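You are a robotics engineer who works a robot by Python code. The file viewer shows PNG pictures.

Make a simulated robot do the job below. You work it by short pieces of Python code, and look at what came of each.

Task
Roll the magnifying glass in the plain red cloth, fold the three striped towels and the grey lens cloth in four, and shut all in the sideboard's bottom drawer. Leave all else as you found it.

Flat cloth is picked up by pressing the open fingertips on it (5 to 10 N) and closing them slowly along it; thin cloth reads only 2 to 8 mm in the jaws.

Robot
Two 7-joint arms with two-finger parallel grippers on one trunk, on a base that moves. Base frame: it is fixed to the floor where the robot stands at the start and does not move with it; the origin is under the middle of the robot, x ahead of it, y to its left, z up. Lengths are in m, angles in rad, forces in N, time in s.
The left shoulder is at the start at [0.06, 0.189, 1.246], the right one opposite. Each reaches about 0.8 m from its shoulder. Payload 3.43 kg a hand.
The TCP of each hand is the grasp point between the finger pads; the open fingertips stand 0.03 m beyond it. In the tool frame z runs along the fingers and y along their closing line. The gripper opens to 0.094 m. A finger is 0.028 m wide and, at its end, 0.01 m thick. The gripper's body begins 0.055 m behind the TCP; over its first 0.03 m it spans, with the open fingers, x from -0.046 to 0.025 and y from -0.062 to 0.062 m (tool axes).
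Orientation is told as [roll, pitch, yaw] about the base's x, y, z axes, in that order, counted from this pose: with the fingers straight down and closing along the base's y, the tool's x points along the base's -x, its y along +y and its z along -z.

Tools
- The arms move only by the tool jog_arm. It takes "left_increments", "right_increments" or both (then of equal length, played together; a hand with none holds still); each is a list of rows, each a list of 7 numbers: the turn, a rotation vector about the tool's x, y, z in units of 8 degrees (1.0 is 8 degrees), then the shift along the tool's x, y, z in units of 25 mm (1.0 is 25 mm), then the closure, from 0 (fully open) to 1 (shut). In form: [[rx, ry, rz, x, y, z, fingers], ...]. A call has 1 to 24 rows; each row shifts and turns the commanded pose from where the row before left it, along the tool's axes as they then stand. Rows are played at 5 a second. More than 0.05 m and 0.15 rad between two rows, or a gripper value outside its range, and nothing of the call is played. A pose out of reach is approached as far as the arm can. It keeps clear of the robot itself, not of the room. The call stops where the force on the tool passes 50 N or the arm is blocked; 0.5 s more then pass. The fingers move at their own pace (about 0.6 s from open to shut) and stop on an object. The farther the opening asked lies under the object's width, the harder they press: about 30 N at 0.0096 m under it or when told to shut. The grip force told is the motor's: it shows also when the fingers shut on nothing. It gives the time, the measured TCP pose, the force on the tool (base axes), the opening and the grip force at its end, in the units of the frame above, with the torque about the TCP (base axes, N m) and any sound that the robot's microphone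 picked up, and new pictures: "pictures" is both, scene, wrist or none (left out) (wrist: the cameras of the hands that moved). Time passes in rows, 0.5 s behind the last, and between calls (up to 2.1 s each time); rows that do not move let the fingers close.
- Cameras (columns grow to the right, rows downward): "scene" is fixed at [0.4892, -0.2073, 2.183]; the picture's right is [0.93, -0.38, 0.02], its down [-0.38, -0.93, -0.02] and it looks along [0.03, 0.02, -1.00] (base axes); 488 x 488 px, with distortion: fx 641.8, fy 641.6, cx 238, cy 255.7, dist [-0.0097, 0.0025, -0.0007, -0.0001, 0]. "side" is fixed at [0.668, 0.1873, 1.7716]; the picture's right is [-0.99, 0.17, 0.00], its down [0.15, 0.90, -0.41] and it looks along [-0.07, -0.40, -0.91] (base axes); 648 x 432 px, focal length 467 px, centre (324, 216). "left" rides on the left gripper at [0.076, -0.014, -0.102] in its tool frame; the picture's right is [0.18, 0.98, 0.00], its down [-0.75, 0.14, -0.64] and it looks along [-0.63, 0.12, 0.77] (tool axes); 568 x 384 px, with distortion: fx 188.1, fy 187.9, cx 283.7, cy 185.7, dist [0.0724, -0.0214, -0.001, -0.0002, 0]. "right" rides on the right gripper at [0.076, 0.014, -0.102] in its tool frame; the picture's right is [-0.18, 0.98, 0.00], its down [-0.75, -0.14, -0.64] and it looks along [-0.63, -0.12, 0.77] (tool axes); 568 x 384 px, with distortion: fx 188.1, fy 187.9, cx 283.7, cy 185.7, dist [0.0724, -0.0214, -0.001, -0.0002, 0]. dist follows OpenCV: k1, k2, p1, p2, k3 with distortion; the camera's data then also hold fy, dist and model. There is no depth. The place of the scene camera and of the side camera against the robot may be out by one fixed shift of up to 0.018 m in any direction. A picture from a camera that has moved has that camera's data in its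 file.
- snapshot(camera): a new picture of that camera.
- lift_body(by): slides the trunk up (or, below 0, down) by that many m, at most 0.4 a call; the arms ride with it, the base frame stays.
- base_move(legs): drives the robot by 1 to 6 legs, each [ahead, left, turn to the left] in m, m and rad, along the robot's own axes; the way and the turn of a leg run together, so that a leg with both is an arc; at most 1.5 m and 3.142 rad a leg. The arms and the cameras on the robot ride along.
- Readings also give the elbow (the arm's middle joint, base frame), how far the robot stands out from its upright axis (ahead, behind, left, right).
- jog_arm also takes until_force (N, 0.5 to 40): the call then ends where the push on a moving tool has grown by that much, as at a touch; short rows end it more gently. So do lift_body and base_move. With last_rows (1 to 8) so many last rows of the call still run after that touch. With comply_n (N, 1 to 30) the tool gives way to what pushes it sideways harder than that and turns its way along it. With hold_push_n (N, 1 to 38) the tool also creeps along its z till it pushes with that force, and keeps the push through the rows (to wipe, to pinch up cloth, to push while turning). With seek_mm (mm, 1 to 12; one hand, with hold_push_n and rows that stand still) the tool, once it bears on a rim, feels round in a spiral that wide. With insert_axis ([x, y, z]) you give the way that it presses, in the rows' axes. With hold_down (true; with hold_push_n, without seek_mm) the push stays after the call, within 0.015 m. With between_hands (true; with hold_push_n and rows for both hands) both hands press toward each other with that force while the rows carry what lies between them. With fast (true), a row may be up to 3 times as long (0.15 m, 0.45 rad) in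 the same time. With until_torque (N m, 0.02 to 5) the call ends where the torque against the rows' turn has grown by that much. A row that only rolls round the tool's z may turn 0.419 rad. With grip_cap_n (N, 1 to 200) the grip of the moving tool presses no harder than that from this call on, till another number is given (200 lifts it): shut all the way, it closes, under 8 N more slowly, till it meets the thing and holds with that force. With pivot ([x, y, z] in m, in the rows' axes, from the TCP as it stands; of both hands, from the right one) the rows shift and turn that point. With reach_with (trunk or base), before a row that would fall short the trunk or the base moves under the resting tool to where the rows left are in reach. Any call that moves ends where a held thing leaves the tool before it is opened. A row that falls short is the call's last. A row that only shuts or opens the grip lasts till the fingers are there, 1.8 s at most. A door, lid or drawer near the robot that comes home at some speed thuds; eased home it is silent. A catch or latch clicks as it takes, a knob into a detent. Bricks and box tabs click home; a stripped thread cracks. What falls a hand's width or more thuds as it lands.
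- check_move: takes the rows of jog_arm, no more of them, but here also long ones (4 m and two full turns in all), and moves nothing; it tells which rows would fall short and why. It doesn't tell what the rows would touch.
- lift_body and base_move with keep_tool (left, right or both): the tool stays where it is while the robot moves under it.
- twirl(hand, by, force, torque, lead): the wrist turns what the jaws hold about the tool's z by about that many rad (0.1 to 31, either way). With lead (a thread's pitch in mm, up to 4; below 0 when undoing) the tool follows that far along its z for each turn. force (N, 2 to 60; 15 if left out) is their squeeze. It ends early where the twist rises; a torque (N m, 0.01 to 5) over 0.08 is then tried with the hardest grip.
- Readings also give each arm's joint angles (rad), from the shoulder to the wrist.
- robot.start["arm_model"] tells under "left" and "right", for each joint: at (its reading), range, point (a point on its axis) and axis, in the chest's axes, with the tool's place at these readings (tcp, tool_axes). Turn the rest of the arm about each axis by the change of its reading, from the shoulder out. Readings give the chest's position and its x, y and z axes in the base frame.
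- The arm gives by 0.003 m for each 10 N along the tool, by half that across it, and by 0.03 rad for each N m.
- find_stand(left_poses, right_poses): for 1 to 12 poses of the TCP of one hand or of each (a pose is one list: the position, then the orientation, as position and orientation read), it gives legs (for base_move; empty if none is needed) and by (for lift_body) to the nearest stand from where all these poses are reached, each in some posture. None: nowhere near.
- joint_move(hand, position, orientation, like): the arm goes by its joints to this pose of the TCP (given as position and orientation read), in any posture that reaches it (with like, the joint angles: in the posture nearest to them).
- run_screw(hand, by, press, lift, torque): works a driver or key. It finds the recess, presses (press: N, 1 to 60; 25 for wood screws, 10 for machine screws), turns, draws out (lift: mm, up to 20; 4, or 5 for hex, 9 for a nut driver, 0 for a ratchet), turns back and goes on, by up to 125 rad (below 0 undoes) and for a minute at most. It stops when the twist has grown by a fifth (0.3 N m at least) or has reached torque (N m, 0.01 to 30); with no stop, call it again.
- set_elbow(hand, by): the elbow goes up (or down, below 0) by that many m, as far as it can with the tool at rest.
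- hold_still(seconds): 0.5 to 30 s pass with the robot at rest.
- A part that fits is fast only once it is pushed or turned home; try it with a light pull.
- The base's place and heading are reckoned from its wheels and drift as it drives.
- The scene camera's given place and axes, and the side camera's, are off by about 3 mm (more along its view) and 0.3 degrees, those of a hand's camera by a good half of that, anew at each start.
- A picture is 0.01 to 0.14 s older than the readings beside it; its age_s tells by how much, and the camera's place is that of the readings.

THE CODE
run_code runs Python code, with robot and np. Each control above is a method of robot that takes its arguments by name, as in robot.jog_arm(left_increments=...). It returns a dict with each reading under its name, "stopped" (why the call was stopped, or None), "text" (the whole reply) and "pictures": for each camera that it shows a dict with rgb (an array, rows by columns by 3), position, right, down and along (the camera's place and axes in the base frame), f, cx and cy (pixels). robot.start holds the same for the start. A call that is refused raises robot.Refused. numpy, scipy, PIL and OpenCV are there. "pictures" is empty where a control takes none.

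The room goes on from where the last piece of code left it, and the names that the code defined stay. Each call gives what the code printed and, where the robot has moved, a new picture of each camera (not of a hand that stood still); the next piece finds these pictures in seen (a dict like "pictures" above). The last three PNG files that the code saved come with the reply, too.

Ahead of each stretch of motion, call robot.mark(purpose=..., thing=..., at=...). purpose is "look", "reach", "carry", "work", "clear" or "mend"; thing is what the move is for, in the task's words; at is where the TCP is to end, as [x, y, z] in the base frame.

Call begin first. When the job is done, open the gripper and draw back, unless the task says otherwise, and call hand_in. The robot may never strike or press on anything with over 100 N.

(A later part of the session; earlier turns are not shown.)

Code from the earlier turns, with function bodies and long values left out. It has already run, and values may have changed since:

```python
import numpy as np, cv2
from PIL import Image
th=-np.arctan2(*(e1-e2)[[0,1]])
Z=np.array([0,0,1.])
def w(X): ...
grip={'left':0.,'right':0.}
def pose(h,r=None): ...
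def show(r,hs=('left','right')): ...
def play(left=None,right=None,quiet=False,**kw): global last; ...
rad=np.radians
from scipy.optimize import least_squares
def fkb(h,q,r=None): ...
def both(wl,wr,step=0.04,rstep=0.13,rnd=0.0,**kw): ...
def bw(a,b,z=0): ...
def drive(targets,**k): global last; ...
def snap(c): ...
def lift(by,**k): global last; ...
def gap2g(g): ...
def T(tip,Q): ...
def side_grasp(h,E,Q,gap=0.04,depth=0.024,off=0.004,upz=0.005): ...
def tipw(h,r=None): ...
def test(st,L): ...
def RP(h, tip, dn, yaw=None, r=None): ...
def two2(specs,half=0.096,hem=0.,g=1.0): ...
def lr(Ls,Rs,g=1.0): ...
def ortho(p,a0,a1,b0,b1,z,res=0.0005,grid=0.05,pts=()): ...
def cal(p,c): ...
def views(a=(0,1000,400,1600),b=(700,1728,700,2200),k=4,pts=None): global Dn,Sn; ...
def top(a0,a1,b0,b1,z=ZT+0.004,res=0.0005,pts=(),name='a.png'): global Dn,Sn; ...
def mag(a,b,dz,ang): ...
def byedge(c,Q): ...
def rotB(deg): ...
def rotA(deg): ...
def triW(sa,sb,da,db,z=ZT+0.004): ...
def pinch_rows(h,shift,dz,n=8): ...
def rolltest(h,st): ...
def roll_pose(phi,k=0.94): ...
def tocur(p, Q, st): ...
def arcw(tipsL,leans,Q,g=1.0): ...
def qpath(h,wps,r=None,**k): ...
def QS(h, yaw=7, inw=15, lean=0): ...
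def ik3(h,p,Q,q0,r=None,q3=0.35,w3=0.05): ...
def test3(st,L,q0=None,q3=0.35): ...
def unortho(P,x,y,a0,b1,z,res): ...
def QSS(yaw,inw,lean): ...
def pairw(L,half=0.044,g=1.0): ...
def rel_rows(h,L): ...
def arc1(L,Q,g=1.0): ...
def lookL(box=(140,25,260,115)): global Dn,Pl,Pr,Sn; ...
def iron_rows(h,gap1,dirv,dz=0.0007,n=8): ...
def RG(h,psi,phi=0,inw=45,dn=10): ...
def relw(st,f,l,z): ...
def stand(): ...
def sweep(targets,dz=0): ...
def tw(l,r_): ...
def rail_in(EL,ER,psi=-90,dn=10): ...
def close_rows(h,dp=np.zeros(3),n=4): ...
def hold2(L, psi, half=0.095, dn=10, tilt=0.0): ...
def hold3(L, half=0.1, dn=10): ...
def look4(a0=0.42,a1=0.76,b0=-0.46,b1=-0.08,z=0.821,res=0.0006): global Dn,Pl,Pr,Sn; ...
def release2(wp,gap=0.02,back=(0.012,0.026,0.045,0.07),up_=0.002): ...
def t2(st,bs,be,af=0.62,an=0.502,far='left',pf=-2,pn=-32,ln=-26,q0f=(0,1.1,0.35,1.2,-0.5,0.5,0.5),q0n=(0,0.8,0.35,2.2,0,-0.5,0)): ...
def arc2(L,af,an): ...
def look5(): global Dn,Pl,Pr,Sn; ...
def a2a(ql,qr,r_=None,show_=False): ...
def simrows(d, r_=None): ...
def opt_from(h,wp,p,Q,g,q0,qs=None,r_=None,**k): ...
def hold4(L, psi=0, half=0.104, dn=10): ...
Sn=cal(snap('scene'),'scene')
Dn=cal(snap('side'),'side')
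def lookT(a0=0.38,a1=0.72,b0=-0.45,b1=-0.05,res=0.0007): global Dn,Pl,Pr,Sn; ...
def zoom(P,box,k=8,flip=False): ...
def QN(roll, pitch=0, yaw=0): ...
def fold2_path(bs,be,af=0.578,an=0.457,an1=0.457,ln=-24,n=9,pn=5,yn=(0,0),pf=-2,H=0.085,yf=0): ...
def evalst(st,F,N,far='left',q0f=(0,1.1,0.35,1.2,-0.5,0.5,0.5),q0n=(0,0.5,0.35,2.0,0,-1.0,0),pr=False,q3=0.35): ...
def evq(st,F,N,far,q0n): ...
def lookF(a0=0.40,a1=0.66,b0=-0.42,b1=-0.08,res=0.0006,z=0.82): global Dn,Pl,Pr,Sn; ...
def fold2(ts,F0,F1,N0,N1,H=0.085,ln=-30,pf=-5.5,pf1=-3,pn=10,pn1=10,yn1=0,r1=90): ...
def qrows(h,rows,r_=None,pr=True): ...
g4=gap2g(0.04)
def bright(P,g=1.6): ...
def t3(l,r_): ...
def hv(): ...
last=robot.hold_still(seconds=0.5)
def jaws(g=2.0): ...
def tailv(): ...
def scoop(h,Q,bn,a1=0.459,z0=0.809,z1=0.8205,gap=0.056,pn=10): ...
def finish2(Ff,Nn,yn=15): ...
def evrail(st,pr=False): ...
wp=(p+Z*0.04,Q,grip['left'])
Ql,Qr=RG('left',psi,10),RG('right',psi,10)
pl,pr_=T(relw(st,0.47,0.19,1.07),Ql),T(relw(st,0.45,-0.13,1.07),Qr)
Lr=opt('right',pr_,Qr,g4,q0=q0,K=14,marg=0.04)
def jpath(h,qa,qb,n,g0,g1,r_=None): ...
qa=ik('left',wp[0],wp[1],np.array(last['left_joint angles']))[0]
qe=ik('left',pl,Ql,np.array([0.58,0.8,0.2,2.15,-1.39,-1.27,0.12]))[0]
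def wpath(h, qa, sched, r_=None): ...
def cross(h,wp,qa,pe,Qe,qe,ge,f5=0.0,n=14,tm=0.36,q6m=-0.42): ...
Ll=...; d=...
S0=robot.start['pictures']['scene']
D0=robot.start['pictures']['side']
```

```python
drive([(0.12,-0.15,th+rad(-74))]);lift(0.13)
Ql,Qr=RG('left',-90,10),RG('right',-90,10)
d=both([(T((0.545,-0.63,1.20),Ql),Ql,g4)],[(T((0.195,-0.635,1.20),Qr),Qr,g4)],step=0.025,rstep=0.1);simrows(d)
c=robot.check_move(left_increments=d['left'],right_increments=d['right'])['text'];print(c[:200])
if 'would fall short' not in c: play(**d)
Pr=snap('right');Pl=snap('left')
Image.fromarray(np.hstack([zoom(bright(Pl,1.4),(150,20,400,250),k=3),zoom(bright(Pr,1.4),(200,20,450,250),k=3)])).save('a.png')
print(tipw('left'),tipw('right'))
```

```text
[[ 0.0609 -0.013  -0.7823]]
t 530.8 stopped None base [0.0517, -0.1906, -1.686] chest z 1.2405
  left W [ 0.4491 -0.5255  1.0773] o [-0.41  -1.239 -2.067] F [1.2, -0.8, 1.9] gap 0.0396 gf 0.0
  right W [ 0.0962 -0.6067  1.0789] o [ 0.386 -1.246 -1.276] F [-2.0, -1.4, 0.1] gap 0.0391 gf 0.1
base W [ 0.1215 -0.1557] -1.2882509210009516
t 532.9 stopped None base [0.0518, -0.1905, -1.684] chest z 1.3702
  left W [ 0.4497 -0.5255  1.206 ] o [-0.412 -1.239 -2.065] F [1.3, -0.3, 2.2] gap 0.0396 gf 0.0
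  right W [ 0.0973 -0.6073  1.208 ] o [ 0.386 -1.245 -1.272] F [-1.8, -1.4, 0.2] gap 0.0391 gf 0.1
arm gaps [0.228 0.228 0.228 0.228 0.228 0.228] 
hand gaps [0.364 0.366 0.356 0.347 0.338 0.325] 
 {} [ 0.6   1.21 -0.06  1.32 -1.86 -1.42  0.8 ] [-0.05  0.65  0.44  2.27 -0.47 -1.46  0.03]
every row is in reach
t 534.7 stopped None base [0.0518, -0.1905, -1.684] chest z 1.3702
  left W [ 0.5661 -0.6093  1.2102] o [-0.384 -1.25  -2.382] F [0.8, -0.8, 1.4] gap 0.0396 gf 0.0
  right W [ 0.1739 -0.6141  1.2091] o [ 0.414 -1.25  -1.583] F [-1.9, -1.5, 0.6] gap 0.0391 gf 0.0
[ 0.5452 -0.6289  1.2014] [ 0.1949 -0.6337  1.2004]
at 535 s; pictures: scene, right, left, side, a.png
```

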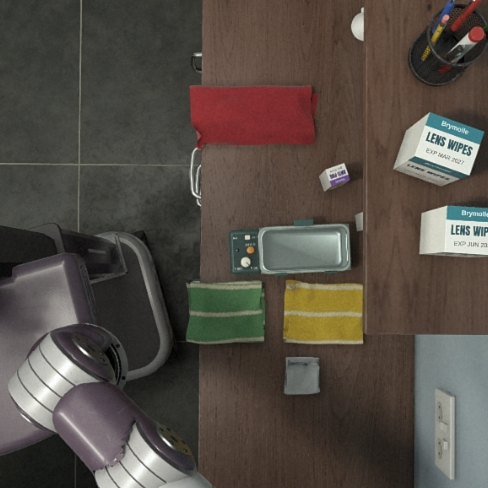

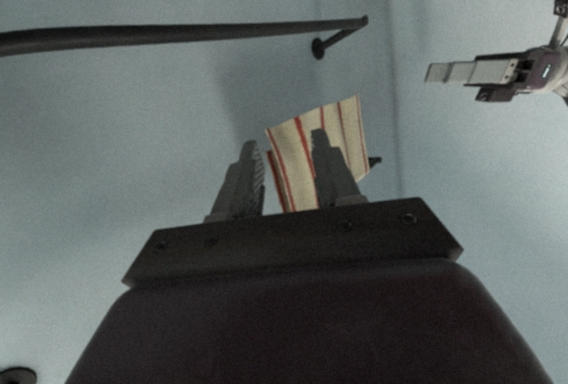

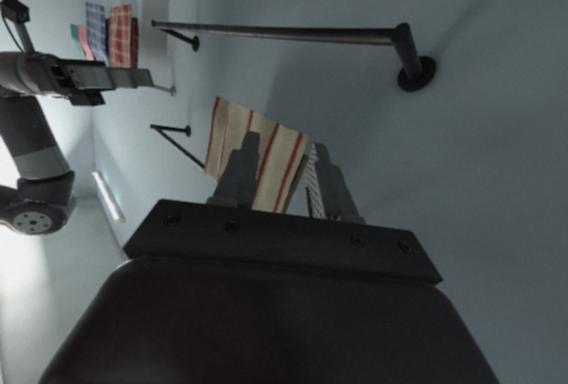

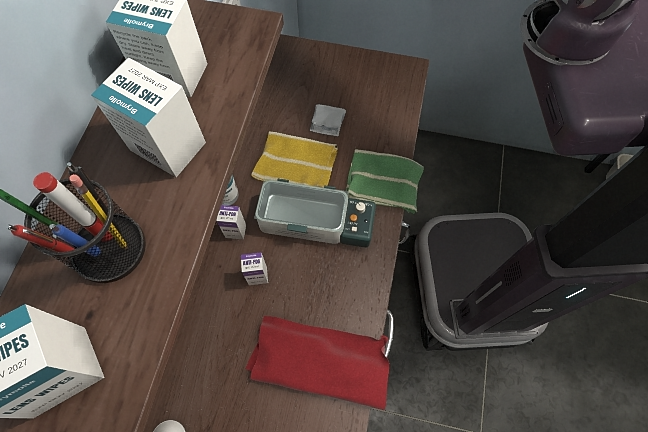

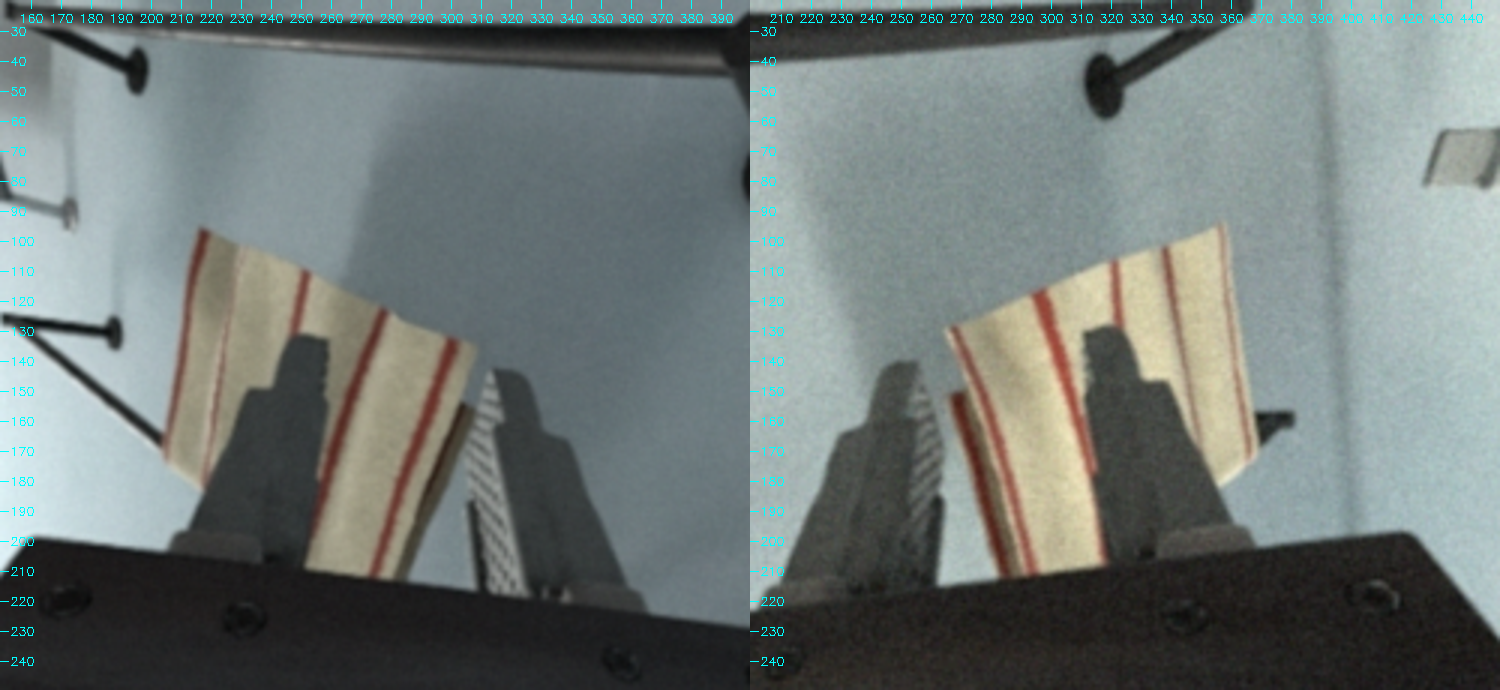

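```python
ER=t3((216,95.5),(264.5,129));EL=t3((308.5,134),(358.5,94))
print('stripes',[t3(l,r_).round(3) for l,r_ in(((301,132),(357,94.5)),((278,122.5),(338,102)),((252,109.5),(321,106.5)),((230,101.5),(296.5,116)))][:0])
def rail_in2(EL,ER,inw=55,psi=-90):
    out=[];g=gap2g(0.04)
    for h,E in(('left',EL),('right',ER)):
        Q=RG(h,psi,0,inw=inw);t,zh,n=side_grasp(h,E,Q,depth=0.023,off=0.006);print(h,t.round(4))
        out.append([(T(t-0.06*zh+Z*0.005,Q),Q,g),(T(t,Q),Q,g)])
    return out
wl,wr=rail_in2(EL,ER)
d=both(wl,wr,step=0.022,rnd=0.02);simrows(d)
c=robot.check_move(left_increments=d['left'],right_increments=d['right'])['text'];print(c[:300])
for h,wp_ in(('left',wl[-1]),('right',wr[-1])): print(h,'camera',w(wp_[0]+wp_[1]@[0.082,0,-0.112]).round(3))
```

```text
[ 0.2554 -0.7377  1.1865] [0.0017, 0.0017]
[ 0.4937 -0.734   1.1902] [0.0005, 0.0005]
[ 0.4831 -0.7311  1.1903] [0.0011, 0.0011]
[ 0.4311 -0.7391  1.1904] [0.0014, 0.0014]
[ 0.374  -0.7327  1.186 ] [0.0014, 0.0014]
[ 0.3134 -0.7312  1.1861] [0.0022, 0.0022]
stripes []
left [ 0.4668 -0.7357  1.1952]
right [ 0.2823 -0.7394  1.1915]
arm gaps [0.228 0.228 0.228 0.228 0.228 0.227 0.227] 
hand gaps [0.337 0.344 0.347 0.345 0.324 0.291 0.258] 
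 {'lrail': 0.016, 'rrail': 0.008} [ 0.36  1.54 -0.16  0.83 -1.73 -1.49  0.93] [-0.09  0.93  0.27  1.77 -0.61 -1.25  0.1 ]
every row is in reach
left camera [ 0.593 -0.647  1.139]
right camera [ 0.156 -0.651  1.135]
at 535 s; pictures: scene, side
```

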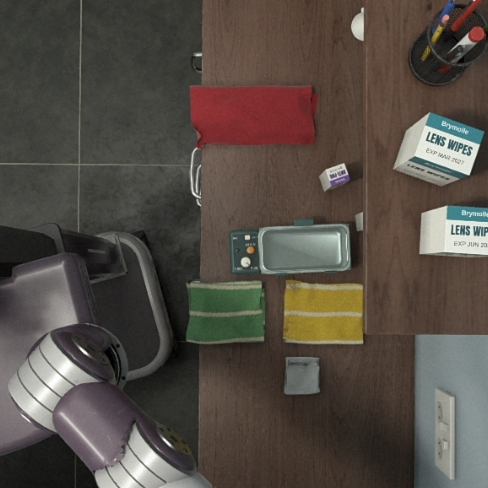

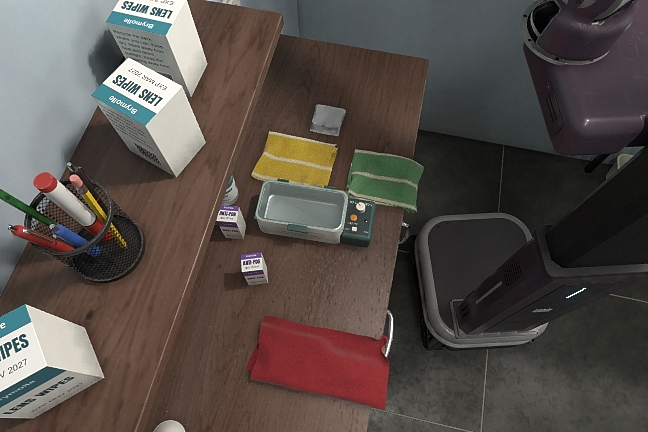

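```python
robot.mark(purpose='reach',thing='beige striped towel',at=[float(x) for x in wl[-1][0]])
play(**d);Pr=snap('right');Pl=snap('left');hv()
```

```text
t 537.4 stopped None base [0.0518, -0.1905, -1.684] chest z 1.37
  left W [ 0.4918 -0.72    1.1996] o [-0.019 -1.394 -2.904] F [1.5, -0.6, 1.4] gap 0.0396 gf 0.1
  right W [ 0.2581 -0.7244  1.1963] o [-0.022 -1.391 -0.993] F [-1.8, -1.8, 0.4] gap 0.0391 gf 0.1
at 537 s; pictures: scene, right, left, side, a.png
```

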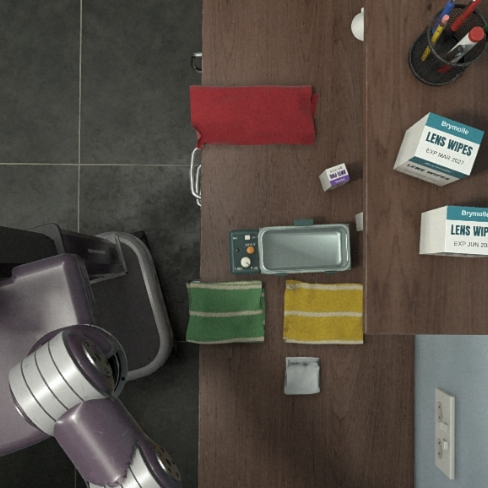

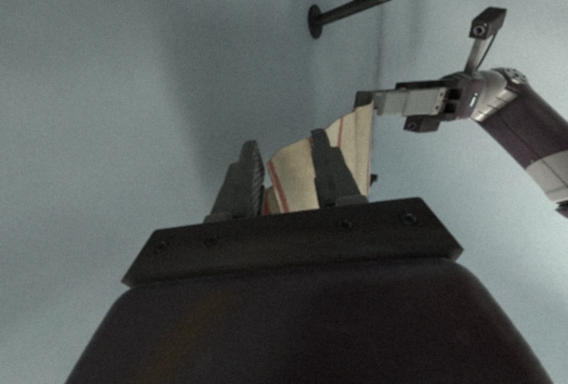

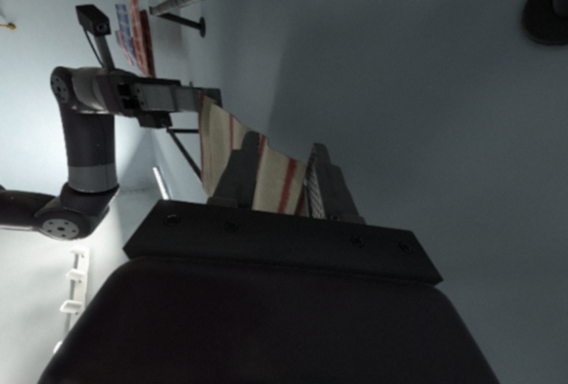

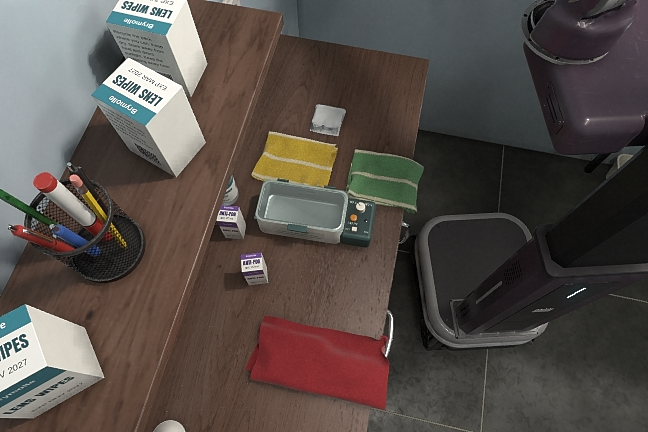

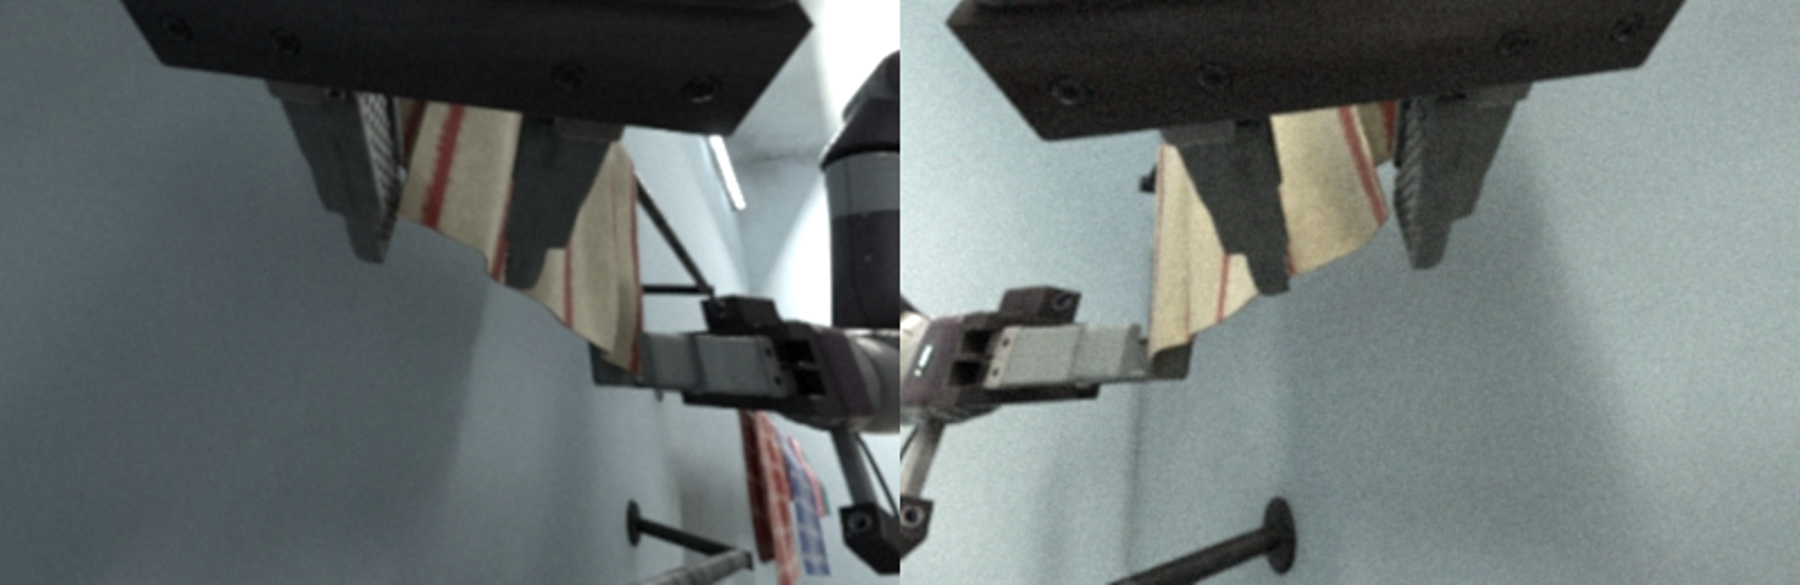

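```python
play(left=close_rows('left'),right=close_rows('right'))
Pr=snap('right');Pl=snap('left');jaws(1.8);print(tipw('left'),tipw('right'))
```

```text
t 539.5 stopped None base [0.0518, -0.1905, -1.684] chest z 1.37
  left W [ 0.4916 -0.7196  1.1998] o [-0.03  -1.398 -2.896] F [0.8, -1.1, 1.2] gap 0.006 gf 20.9
  right W [ 0.2579 -0.7241  1.1966] o [-0.023 -1.388 -0.991] F [-1.8, -2.1, 2.0] gap 0.0053 gf 30.0
[ 0.4675 -0.7366  1.1946] [ 0.282  -0.7412  1.1911]
at 541 s; pictures: scene, right, left, side, a.png
```

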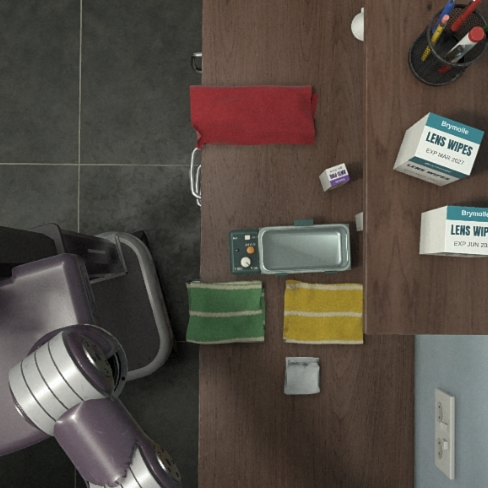

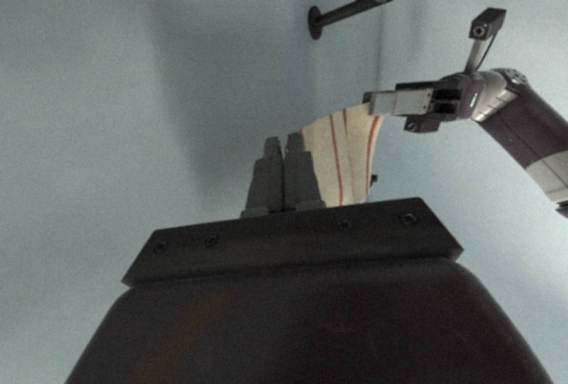

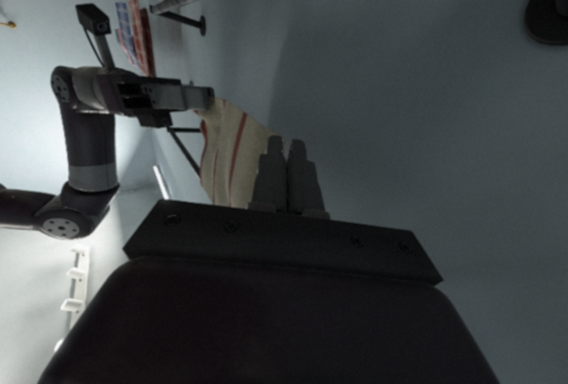

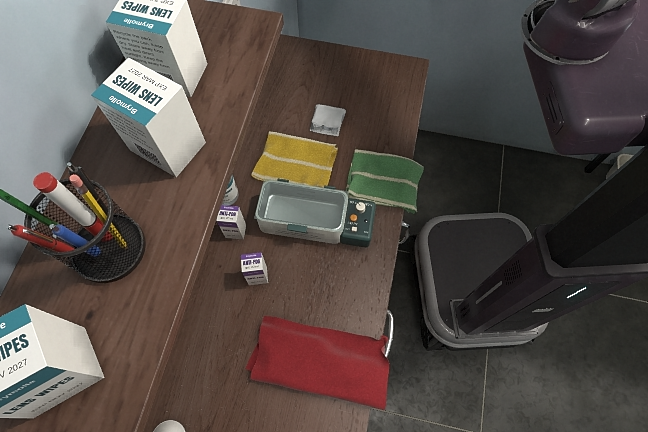

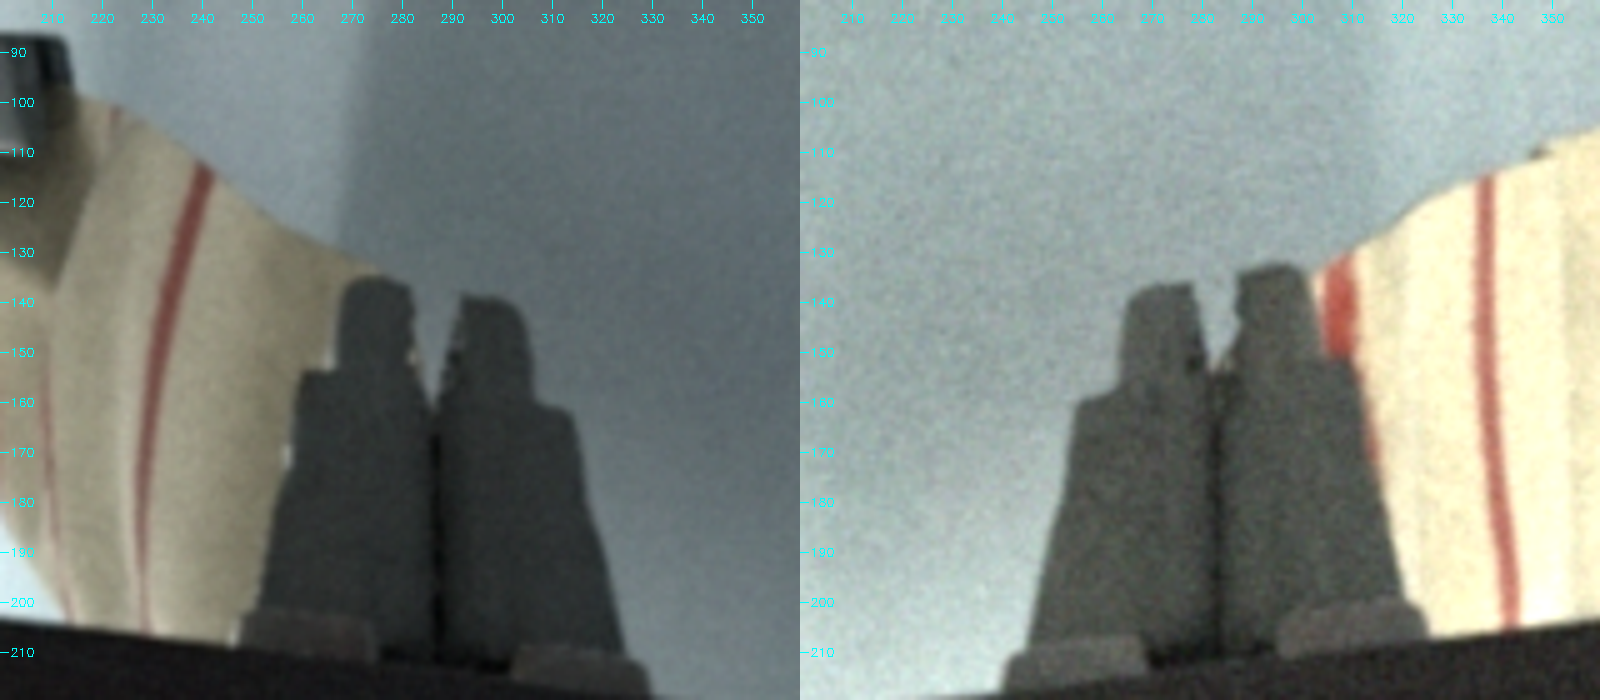

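```python
robot.mark(purpose='carry',thing='beige striped towel',at=[float(x) for x in bw(0.22,-0.50,1.28)])
def hold5(L,half):
    # L: (a,b,z,phi,psi,inw)
    out=[]
    for h,sg in(('left',1),('right',-1)):
        o=[]
        for a_,b_,z_,ph,ps,iw in L:
            v=np.array([-np.sin(rad(ps)),np.cos(rad(ps)),0]);Q=RG(h,ps,ph,inw=iw);o.append((T(np.array([a_,b_,z_])+sg*half*v,Q),Q,1.0))
        out.append(o)
    return out
wl,wr=hold5([(0.374,-0.703,1.196,7,-90,51)],0.096)
play(**both(wl,wr,step=0.012));Pr=snap('right');Pl=snap('left');hv()
```

```text
t 543.6 stopped None base [0.0518, -0.1905, -1.684] chest z 1.37
  left W [ 0.4934 -0.6852  1.2033] o [-0.372 -1.302 -2.498] F [0.7, -0.8, 1.2] gap 0.0058 gf 21.1
  right W [ 0.2546 -0.6842  1.2037] o [ 0.375 -1.307 -1.445] F [-2.7, -1.9, -0.2] gap 0.0058 gf 30.0
at 545 s; pictures: scene, right, left, side, a.png
```

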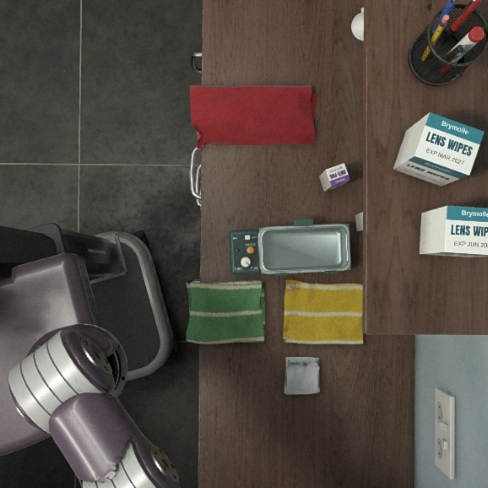

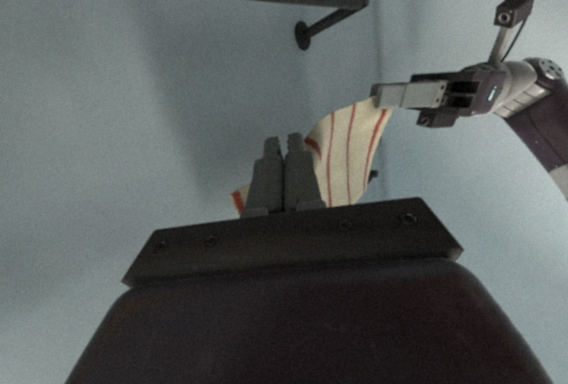

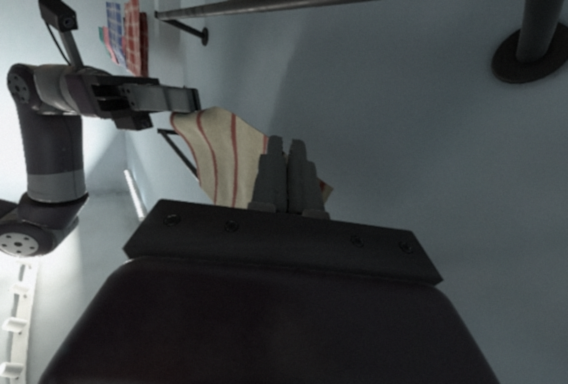

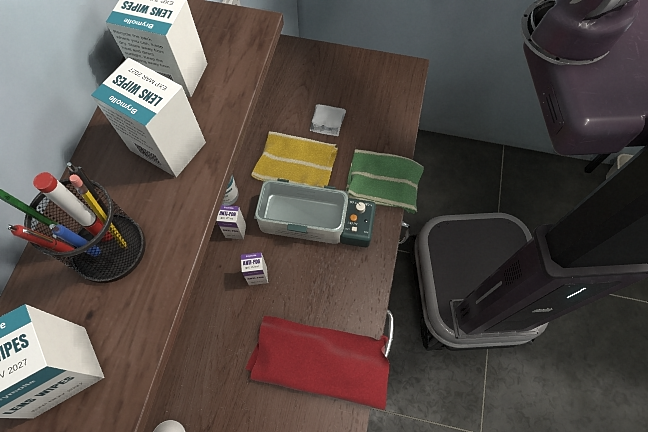

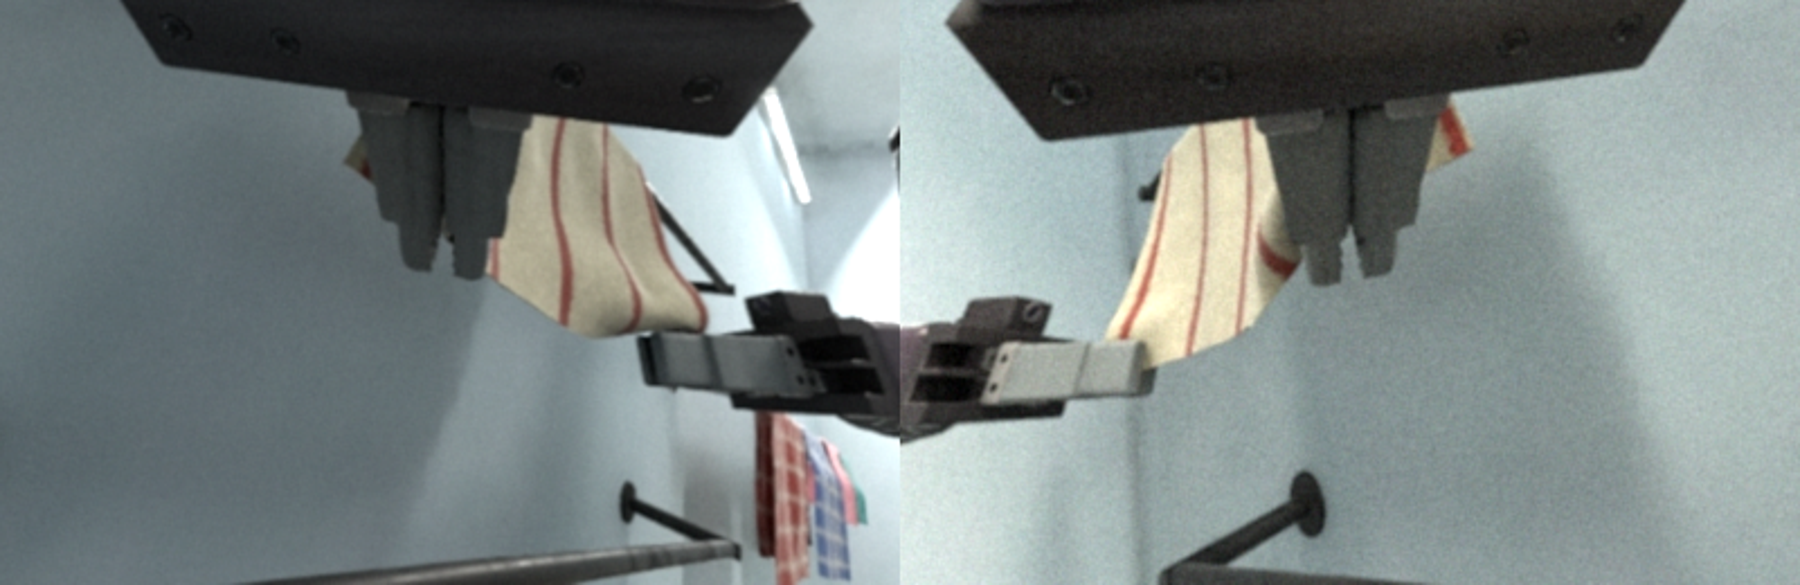

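```python
Image.fromarray(np.vstack([np.hstack([zoom(bright(Pl,2.2),(140,60,280,170),k=6),zoom(bright(Pr,1.8),(220,110,360,220),k=6)]),np.hstack([zoom(bright(Pr,1.6),(310,60,450,170),k=6),zoom(bright(Pl,2.4),(220,110,360,220),k=6)])])).save('a.png')
```

```text
at 545 s; pictures: a.png
```

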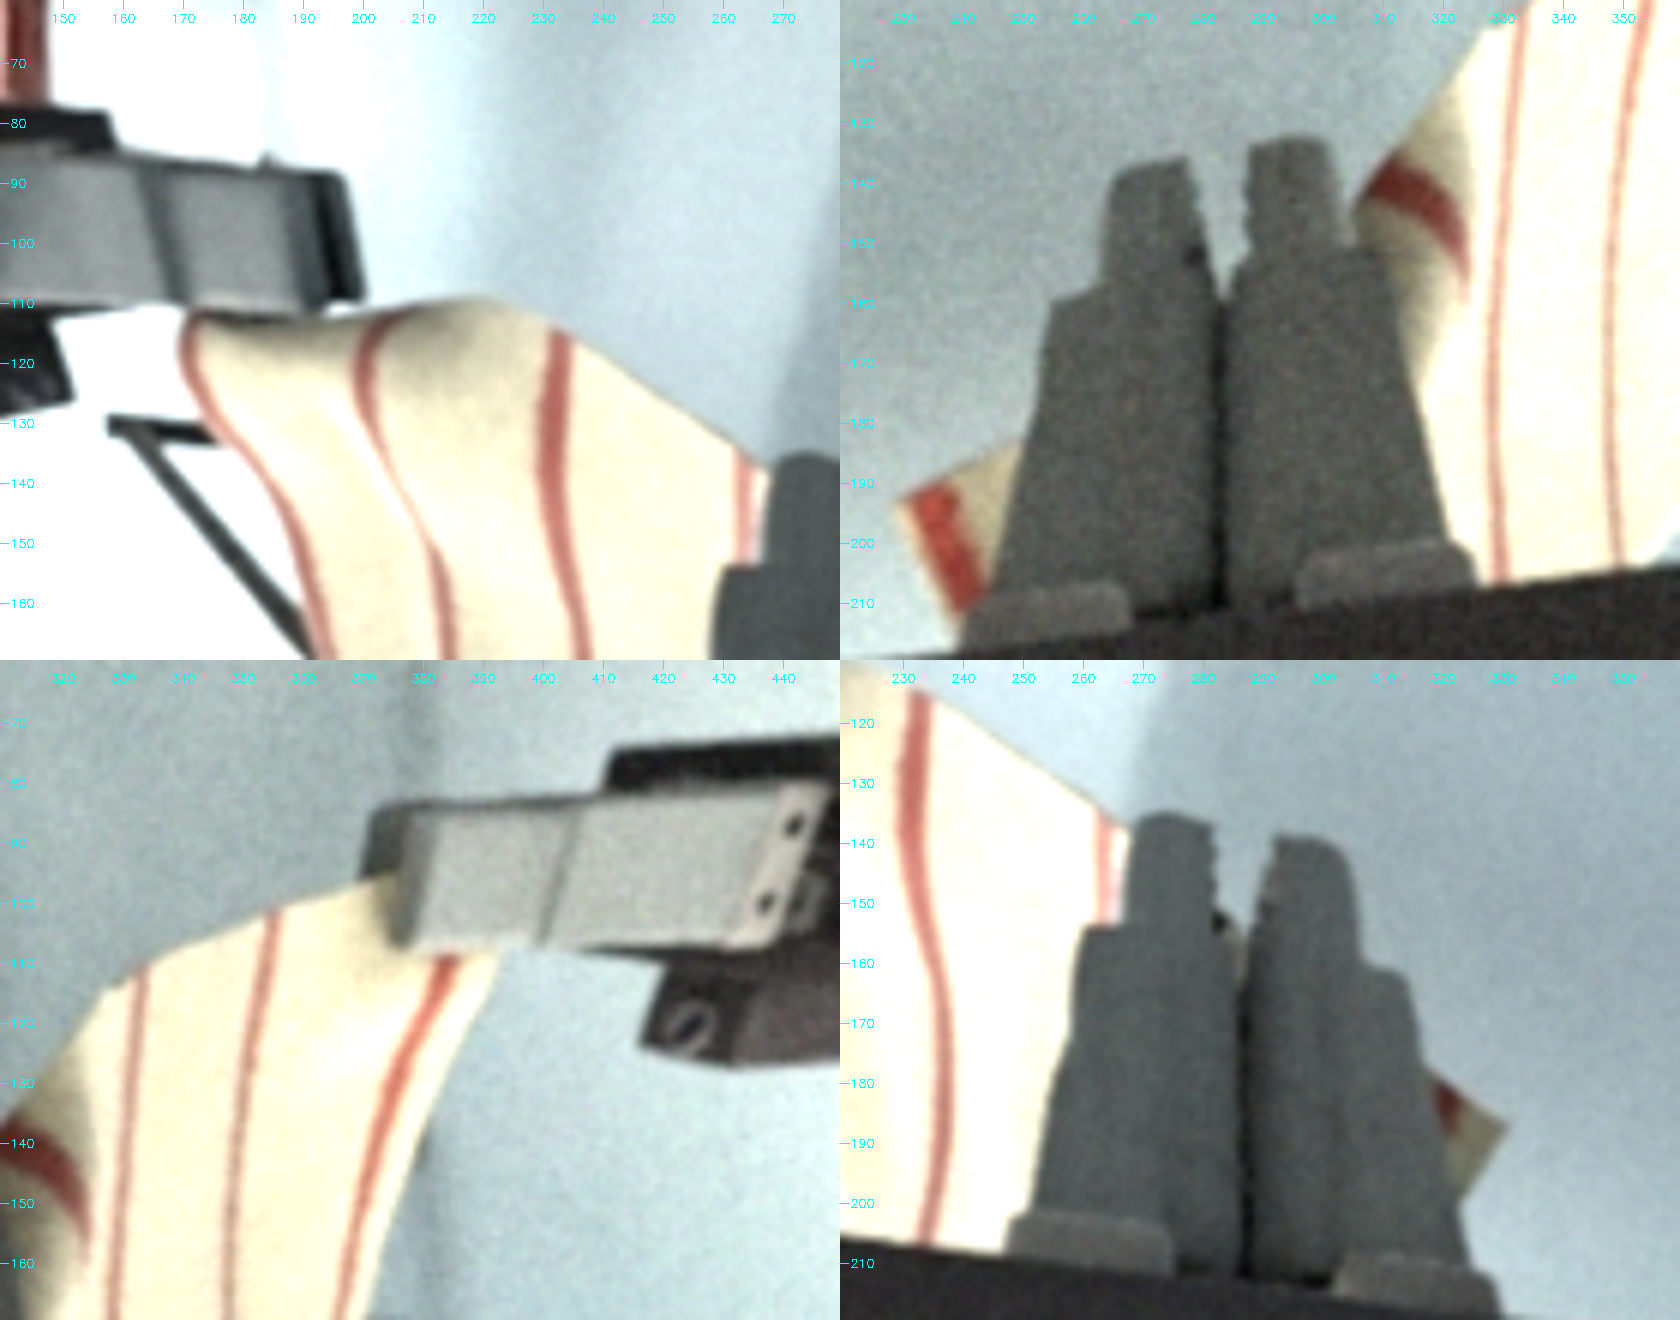

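```python
robot.mark(purpose='mend',thing='beige striped towel',at=[float(x) for x in pose('right')[0]])
p,Q=pose('right');g5=gap2g(0.046)
play(right=rel_rows('right',[(p,Q,gap2g(0.02)),(p,Q,g5),(p,Q,g5),(p,Q,g5)]))
Pr=snap('right');Pl=snap('left')
Image.fromarray(np.hstack([zoom(bright(Pl,2.2),(140,60,280,190),k=6),zoom(bright(Pr,1.8),(220,90,360,220),k=6)])).save('a.png')
```

```text
t 547.1 stopped None base [0.0518, -0.1905, -1.684] chest z 1.37
  right W [ 0.2543 -0.6841  1.2038] o [ 0.37  -1.305 -1.44 ] F [-1.9, -1.8, 0.1] gap 0.0458 gf 0.1
at 547 s; pictures: scene, right, side, a.png
```

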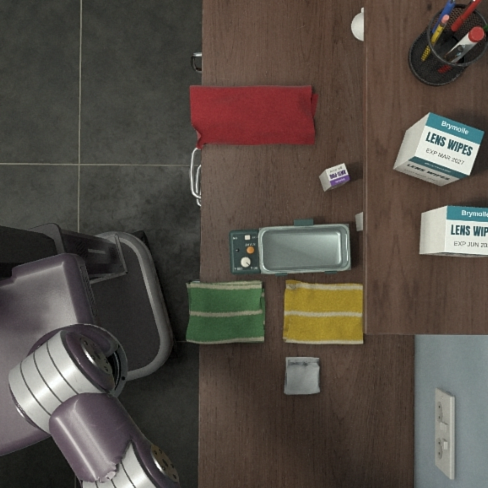

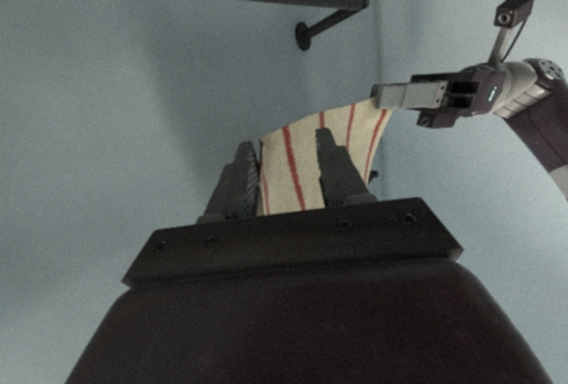

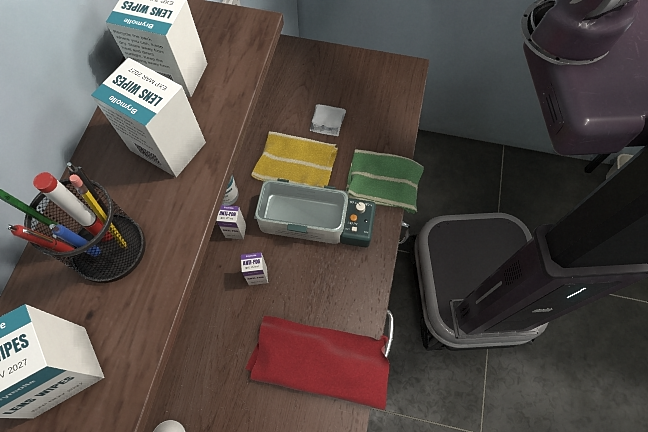

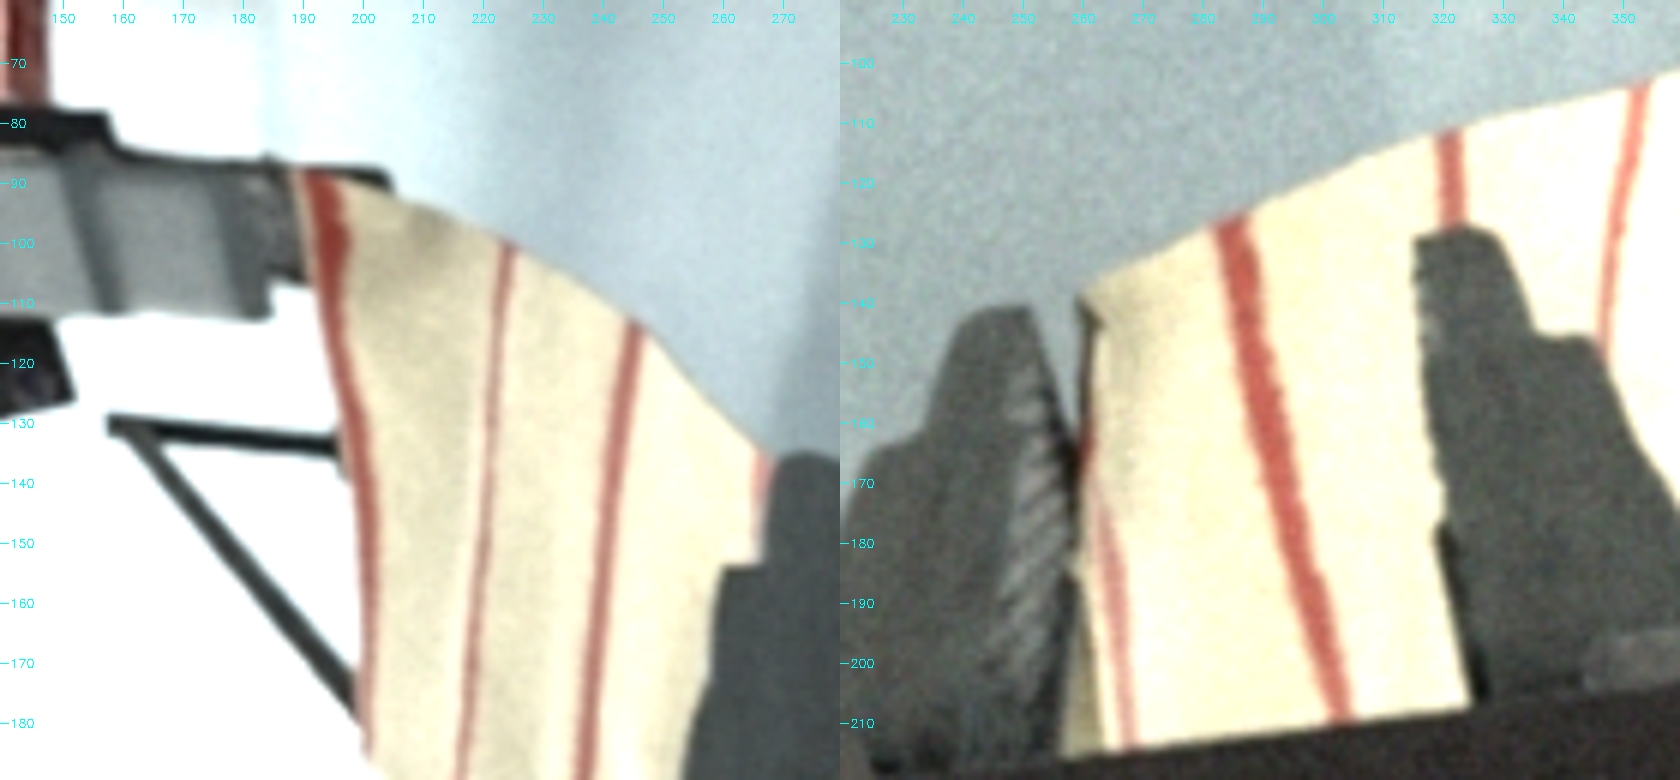

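```python
C_=t3((188,88),(262.5,143));p,Q=pose('right');print('corner in tool axes',(Q.T@(bw(*C_)-p)).round(4))
n_=Q[:,1]*np.sign(-w(Q[:,1])[1]);g0=grip['right'];L=[]
for t in np.linspace(0,1,7)[1:]: L.append((p+n_*0.020*t+Q[:,2]*0.004*min(1,2*t),Q,g0+(1-g0)*t))
L+=[L[-1]]*2
play(right=rel_rows('right',L))
Pr=snap('right');Pl=snap('left')
Image.fromarray(np.hstack([zoom(bright(Pl,2.2),(140,60,280,190),k=6),zoom(bright(Pr,1.8),(220,90,360,220),k=6)])).save('a.png');print(tipw('left'),tipw('right'))
```

```text
[ 0.2591 -0.7015  1.1826] [0.0021, 0.0021]
corner in tool axes [ 0.0159 -0.0125  0.0192]
t 548.8 stopped None base [0.0518, -0.1905, -1.684] chest z 1.37
  right W [ 0.2451 -0.7016  1.2016] o [ 0.366 -1.302 -1.435] F [-1.8, -1.7, 0.3] gap 0.0019 gf 20.0
[ 0.4703 -0.7032  1.1958] [ 0.2681 -0.7194  1.1942]
at 550 s; pictures: scene, right, side, a.png
```

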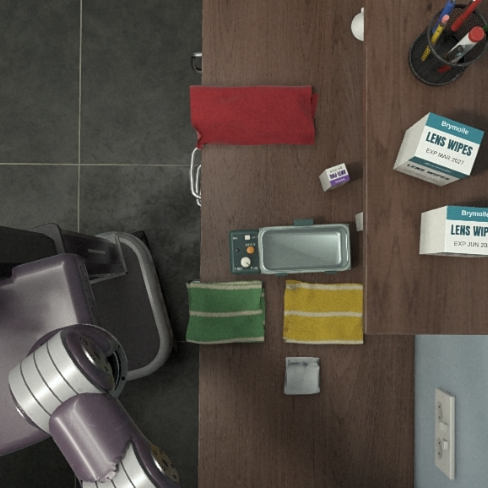

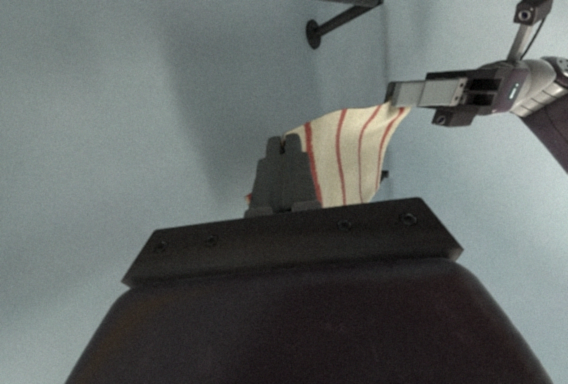

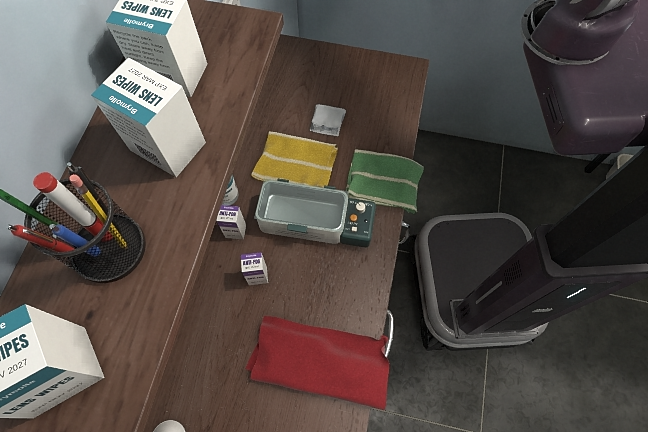

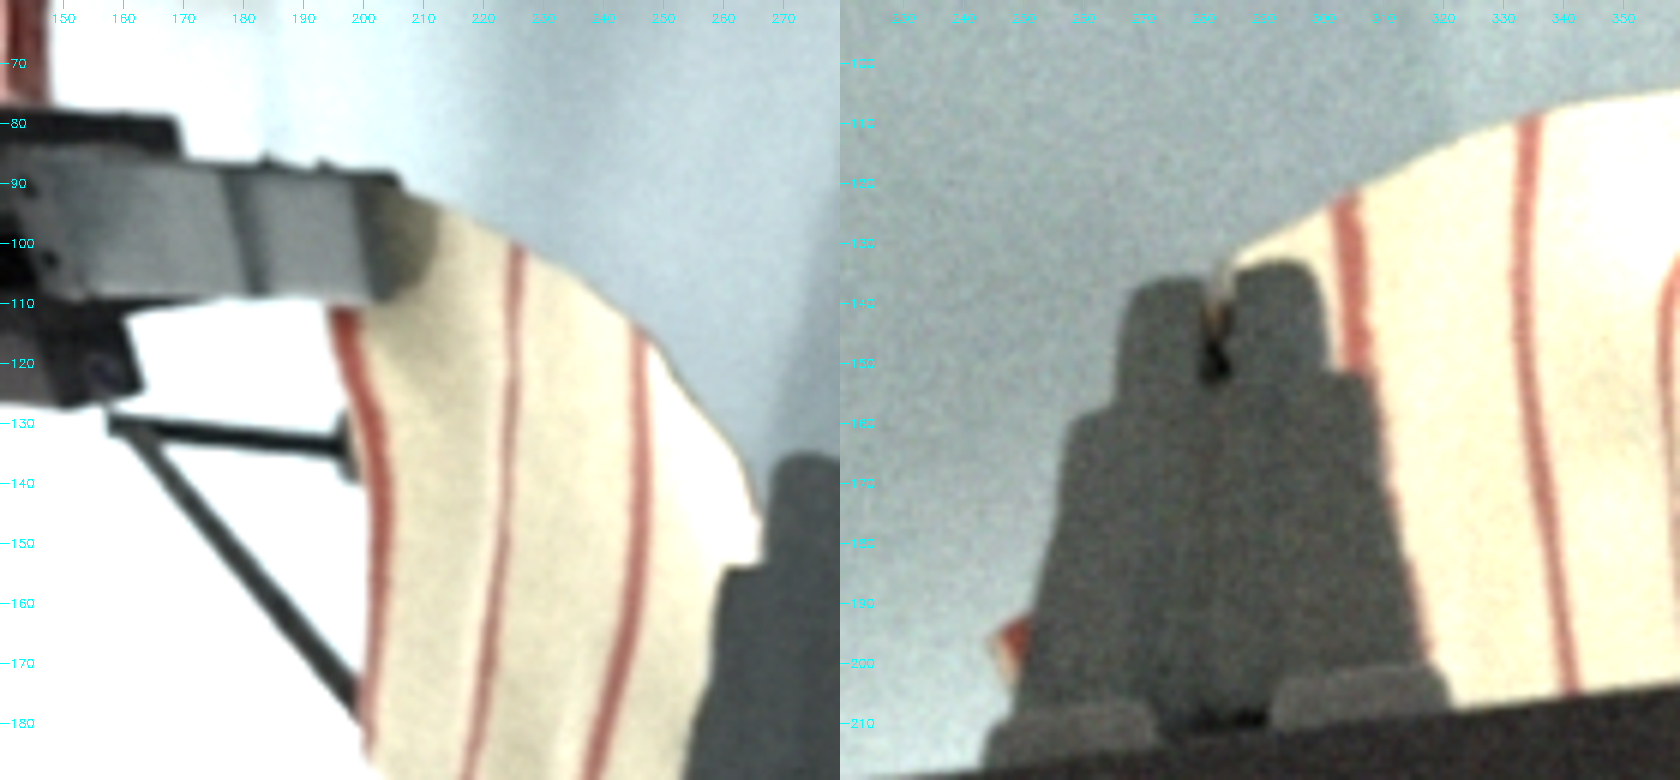

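```python
show(last)
Image.fromarray(np.hstack([zoom(bright(Pr,1.4),(330,60,450,170),k=7),zoom(bright(Pl,2.6),(225,105,345,215),k=7)])).save('a.png')
```

```text
t 548.8 stopped None base [0.0518, -0.1905, -1.684] chest z 1.37
  left W [ 0.4933 -0.6854  1.2032] o [-0.372 -1.302 -2.496] F [1.1, -1.3, 1.2] gap 0.0058 gf 21.2
  right W [ 0.2451 -0.7016  1.2016] o [ 0.366 -1.302 -1.435] F [-1.8, -1.7, 0.3] gap 0.0019 gf 20.0
at 550 s; pictures: a.png
```

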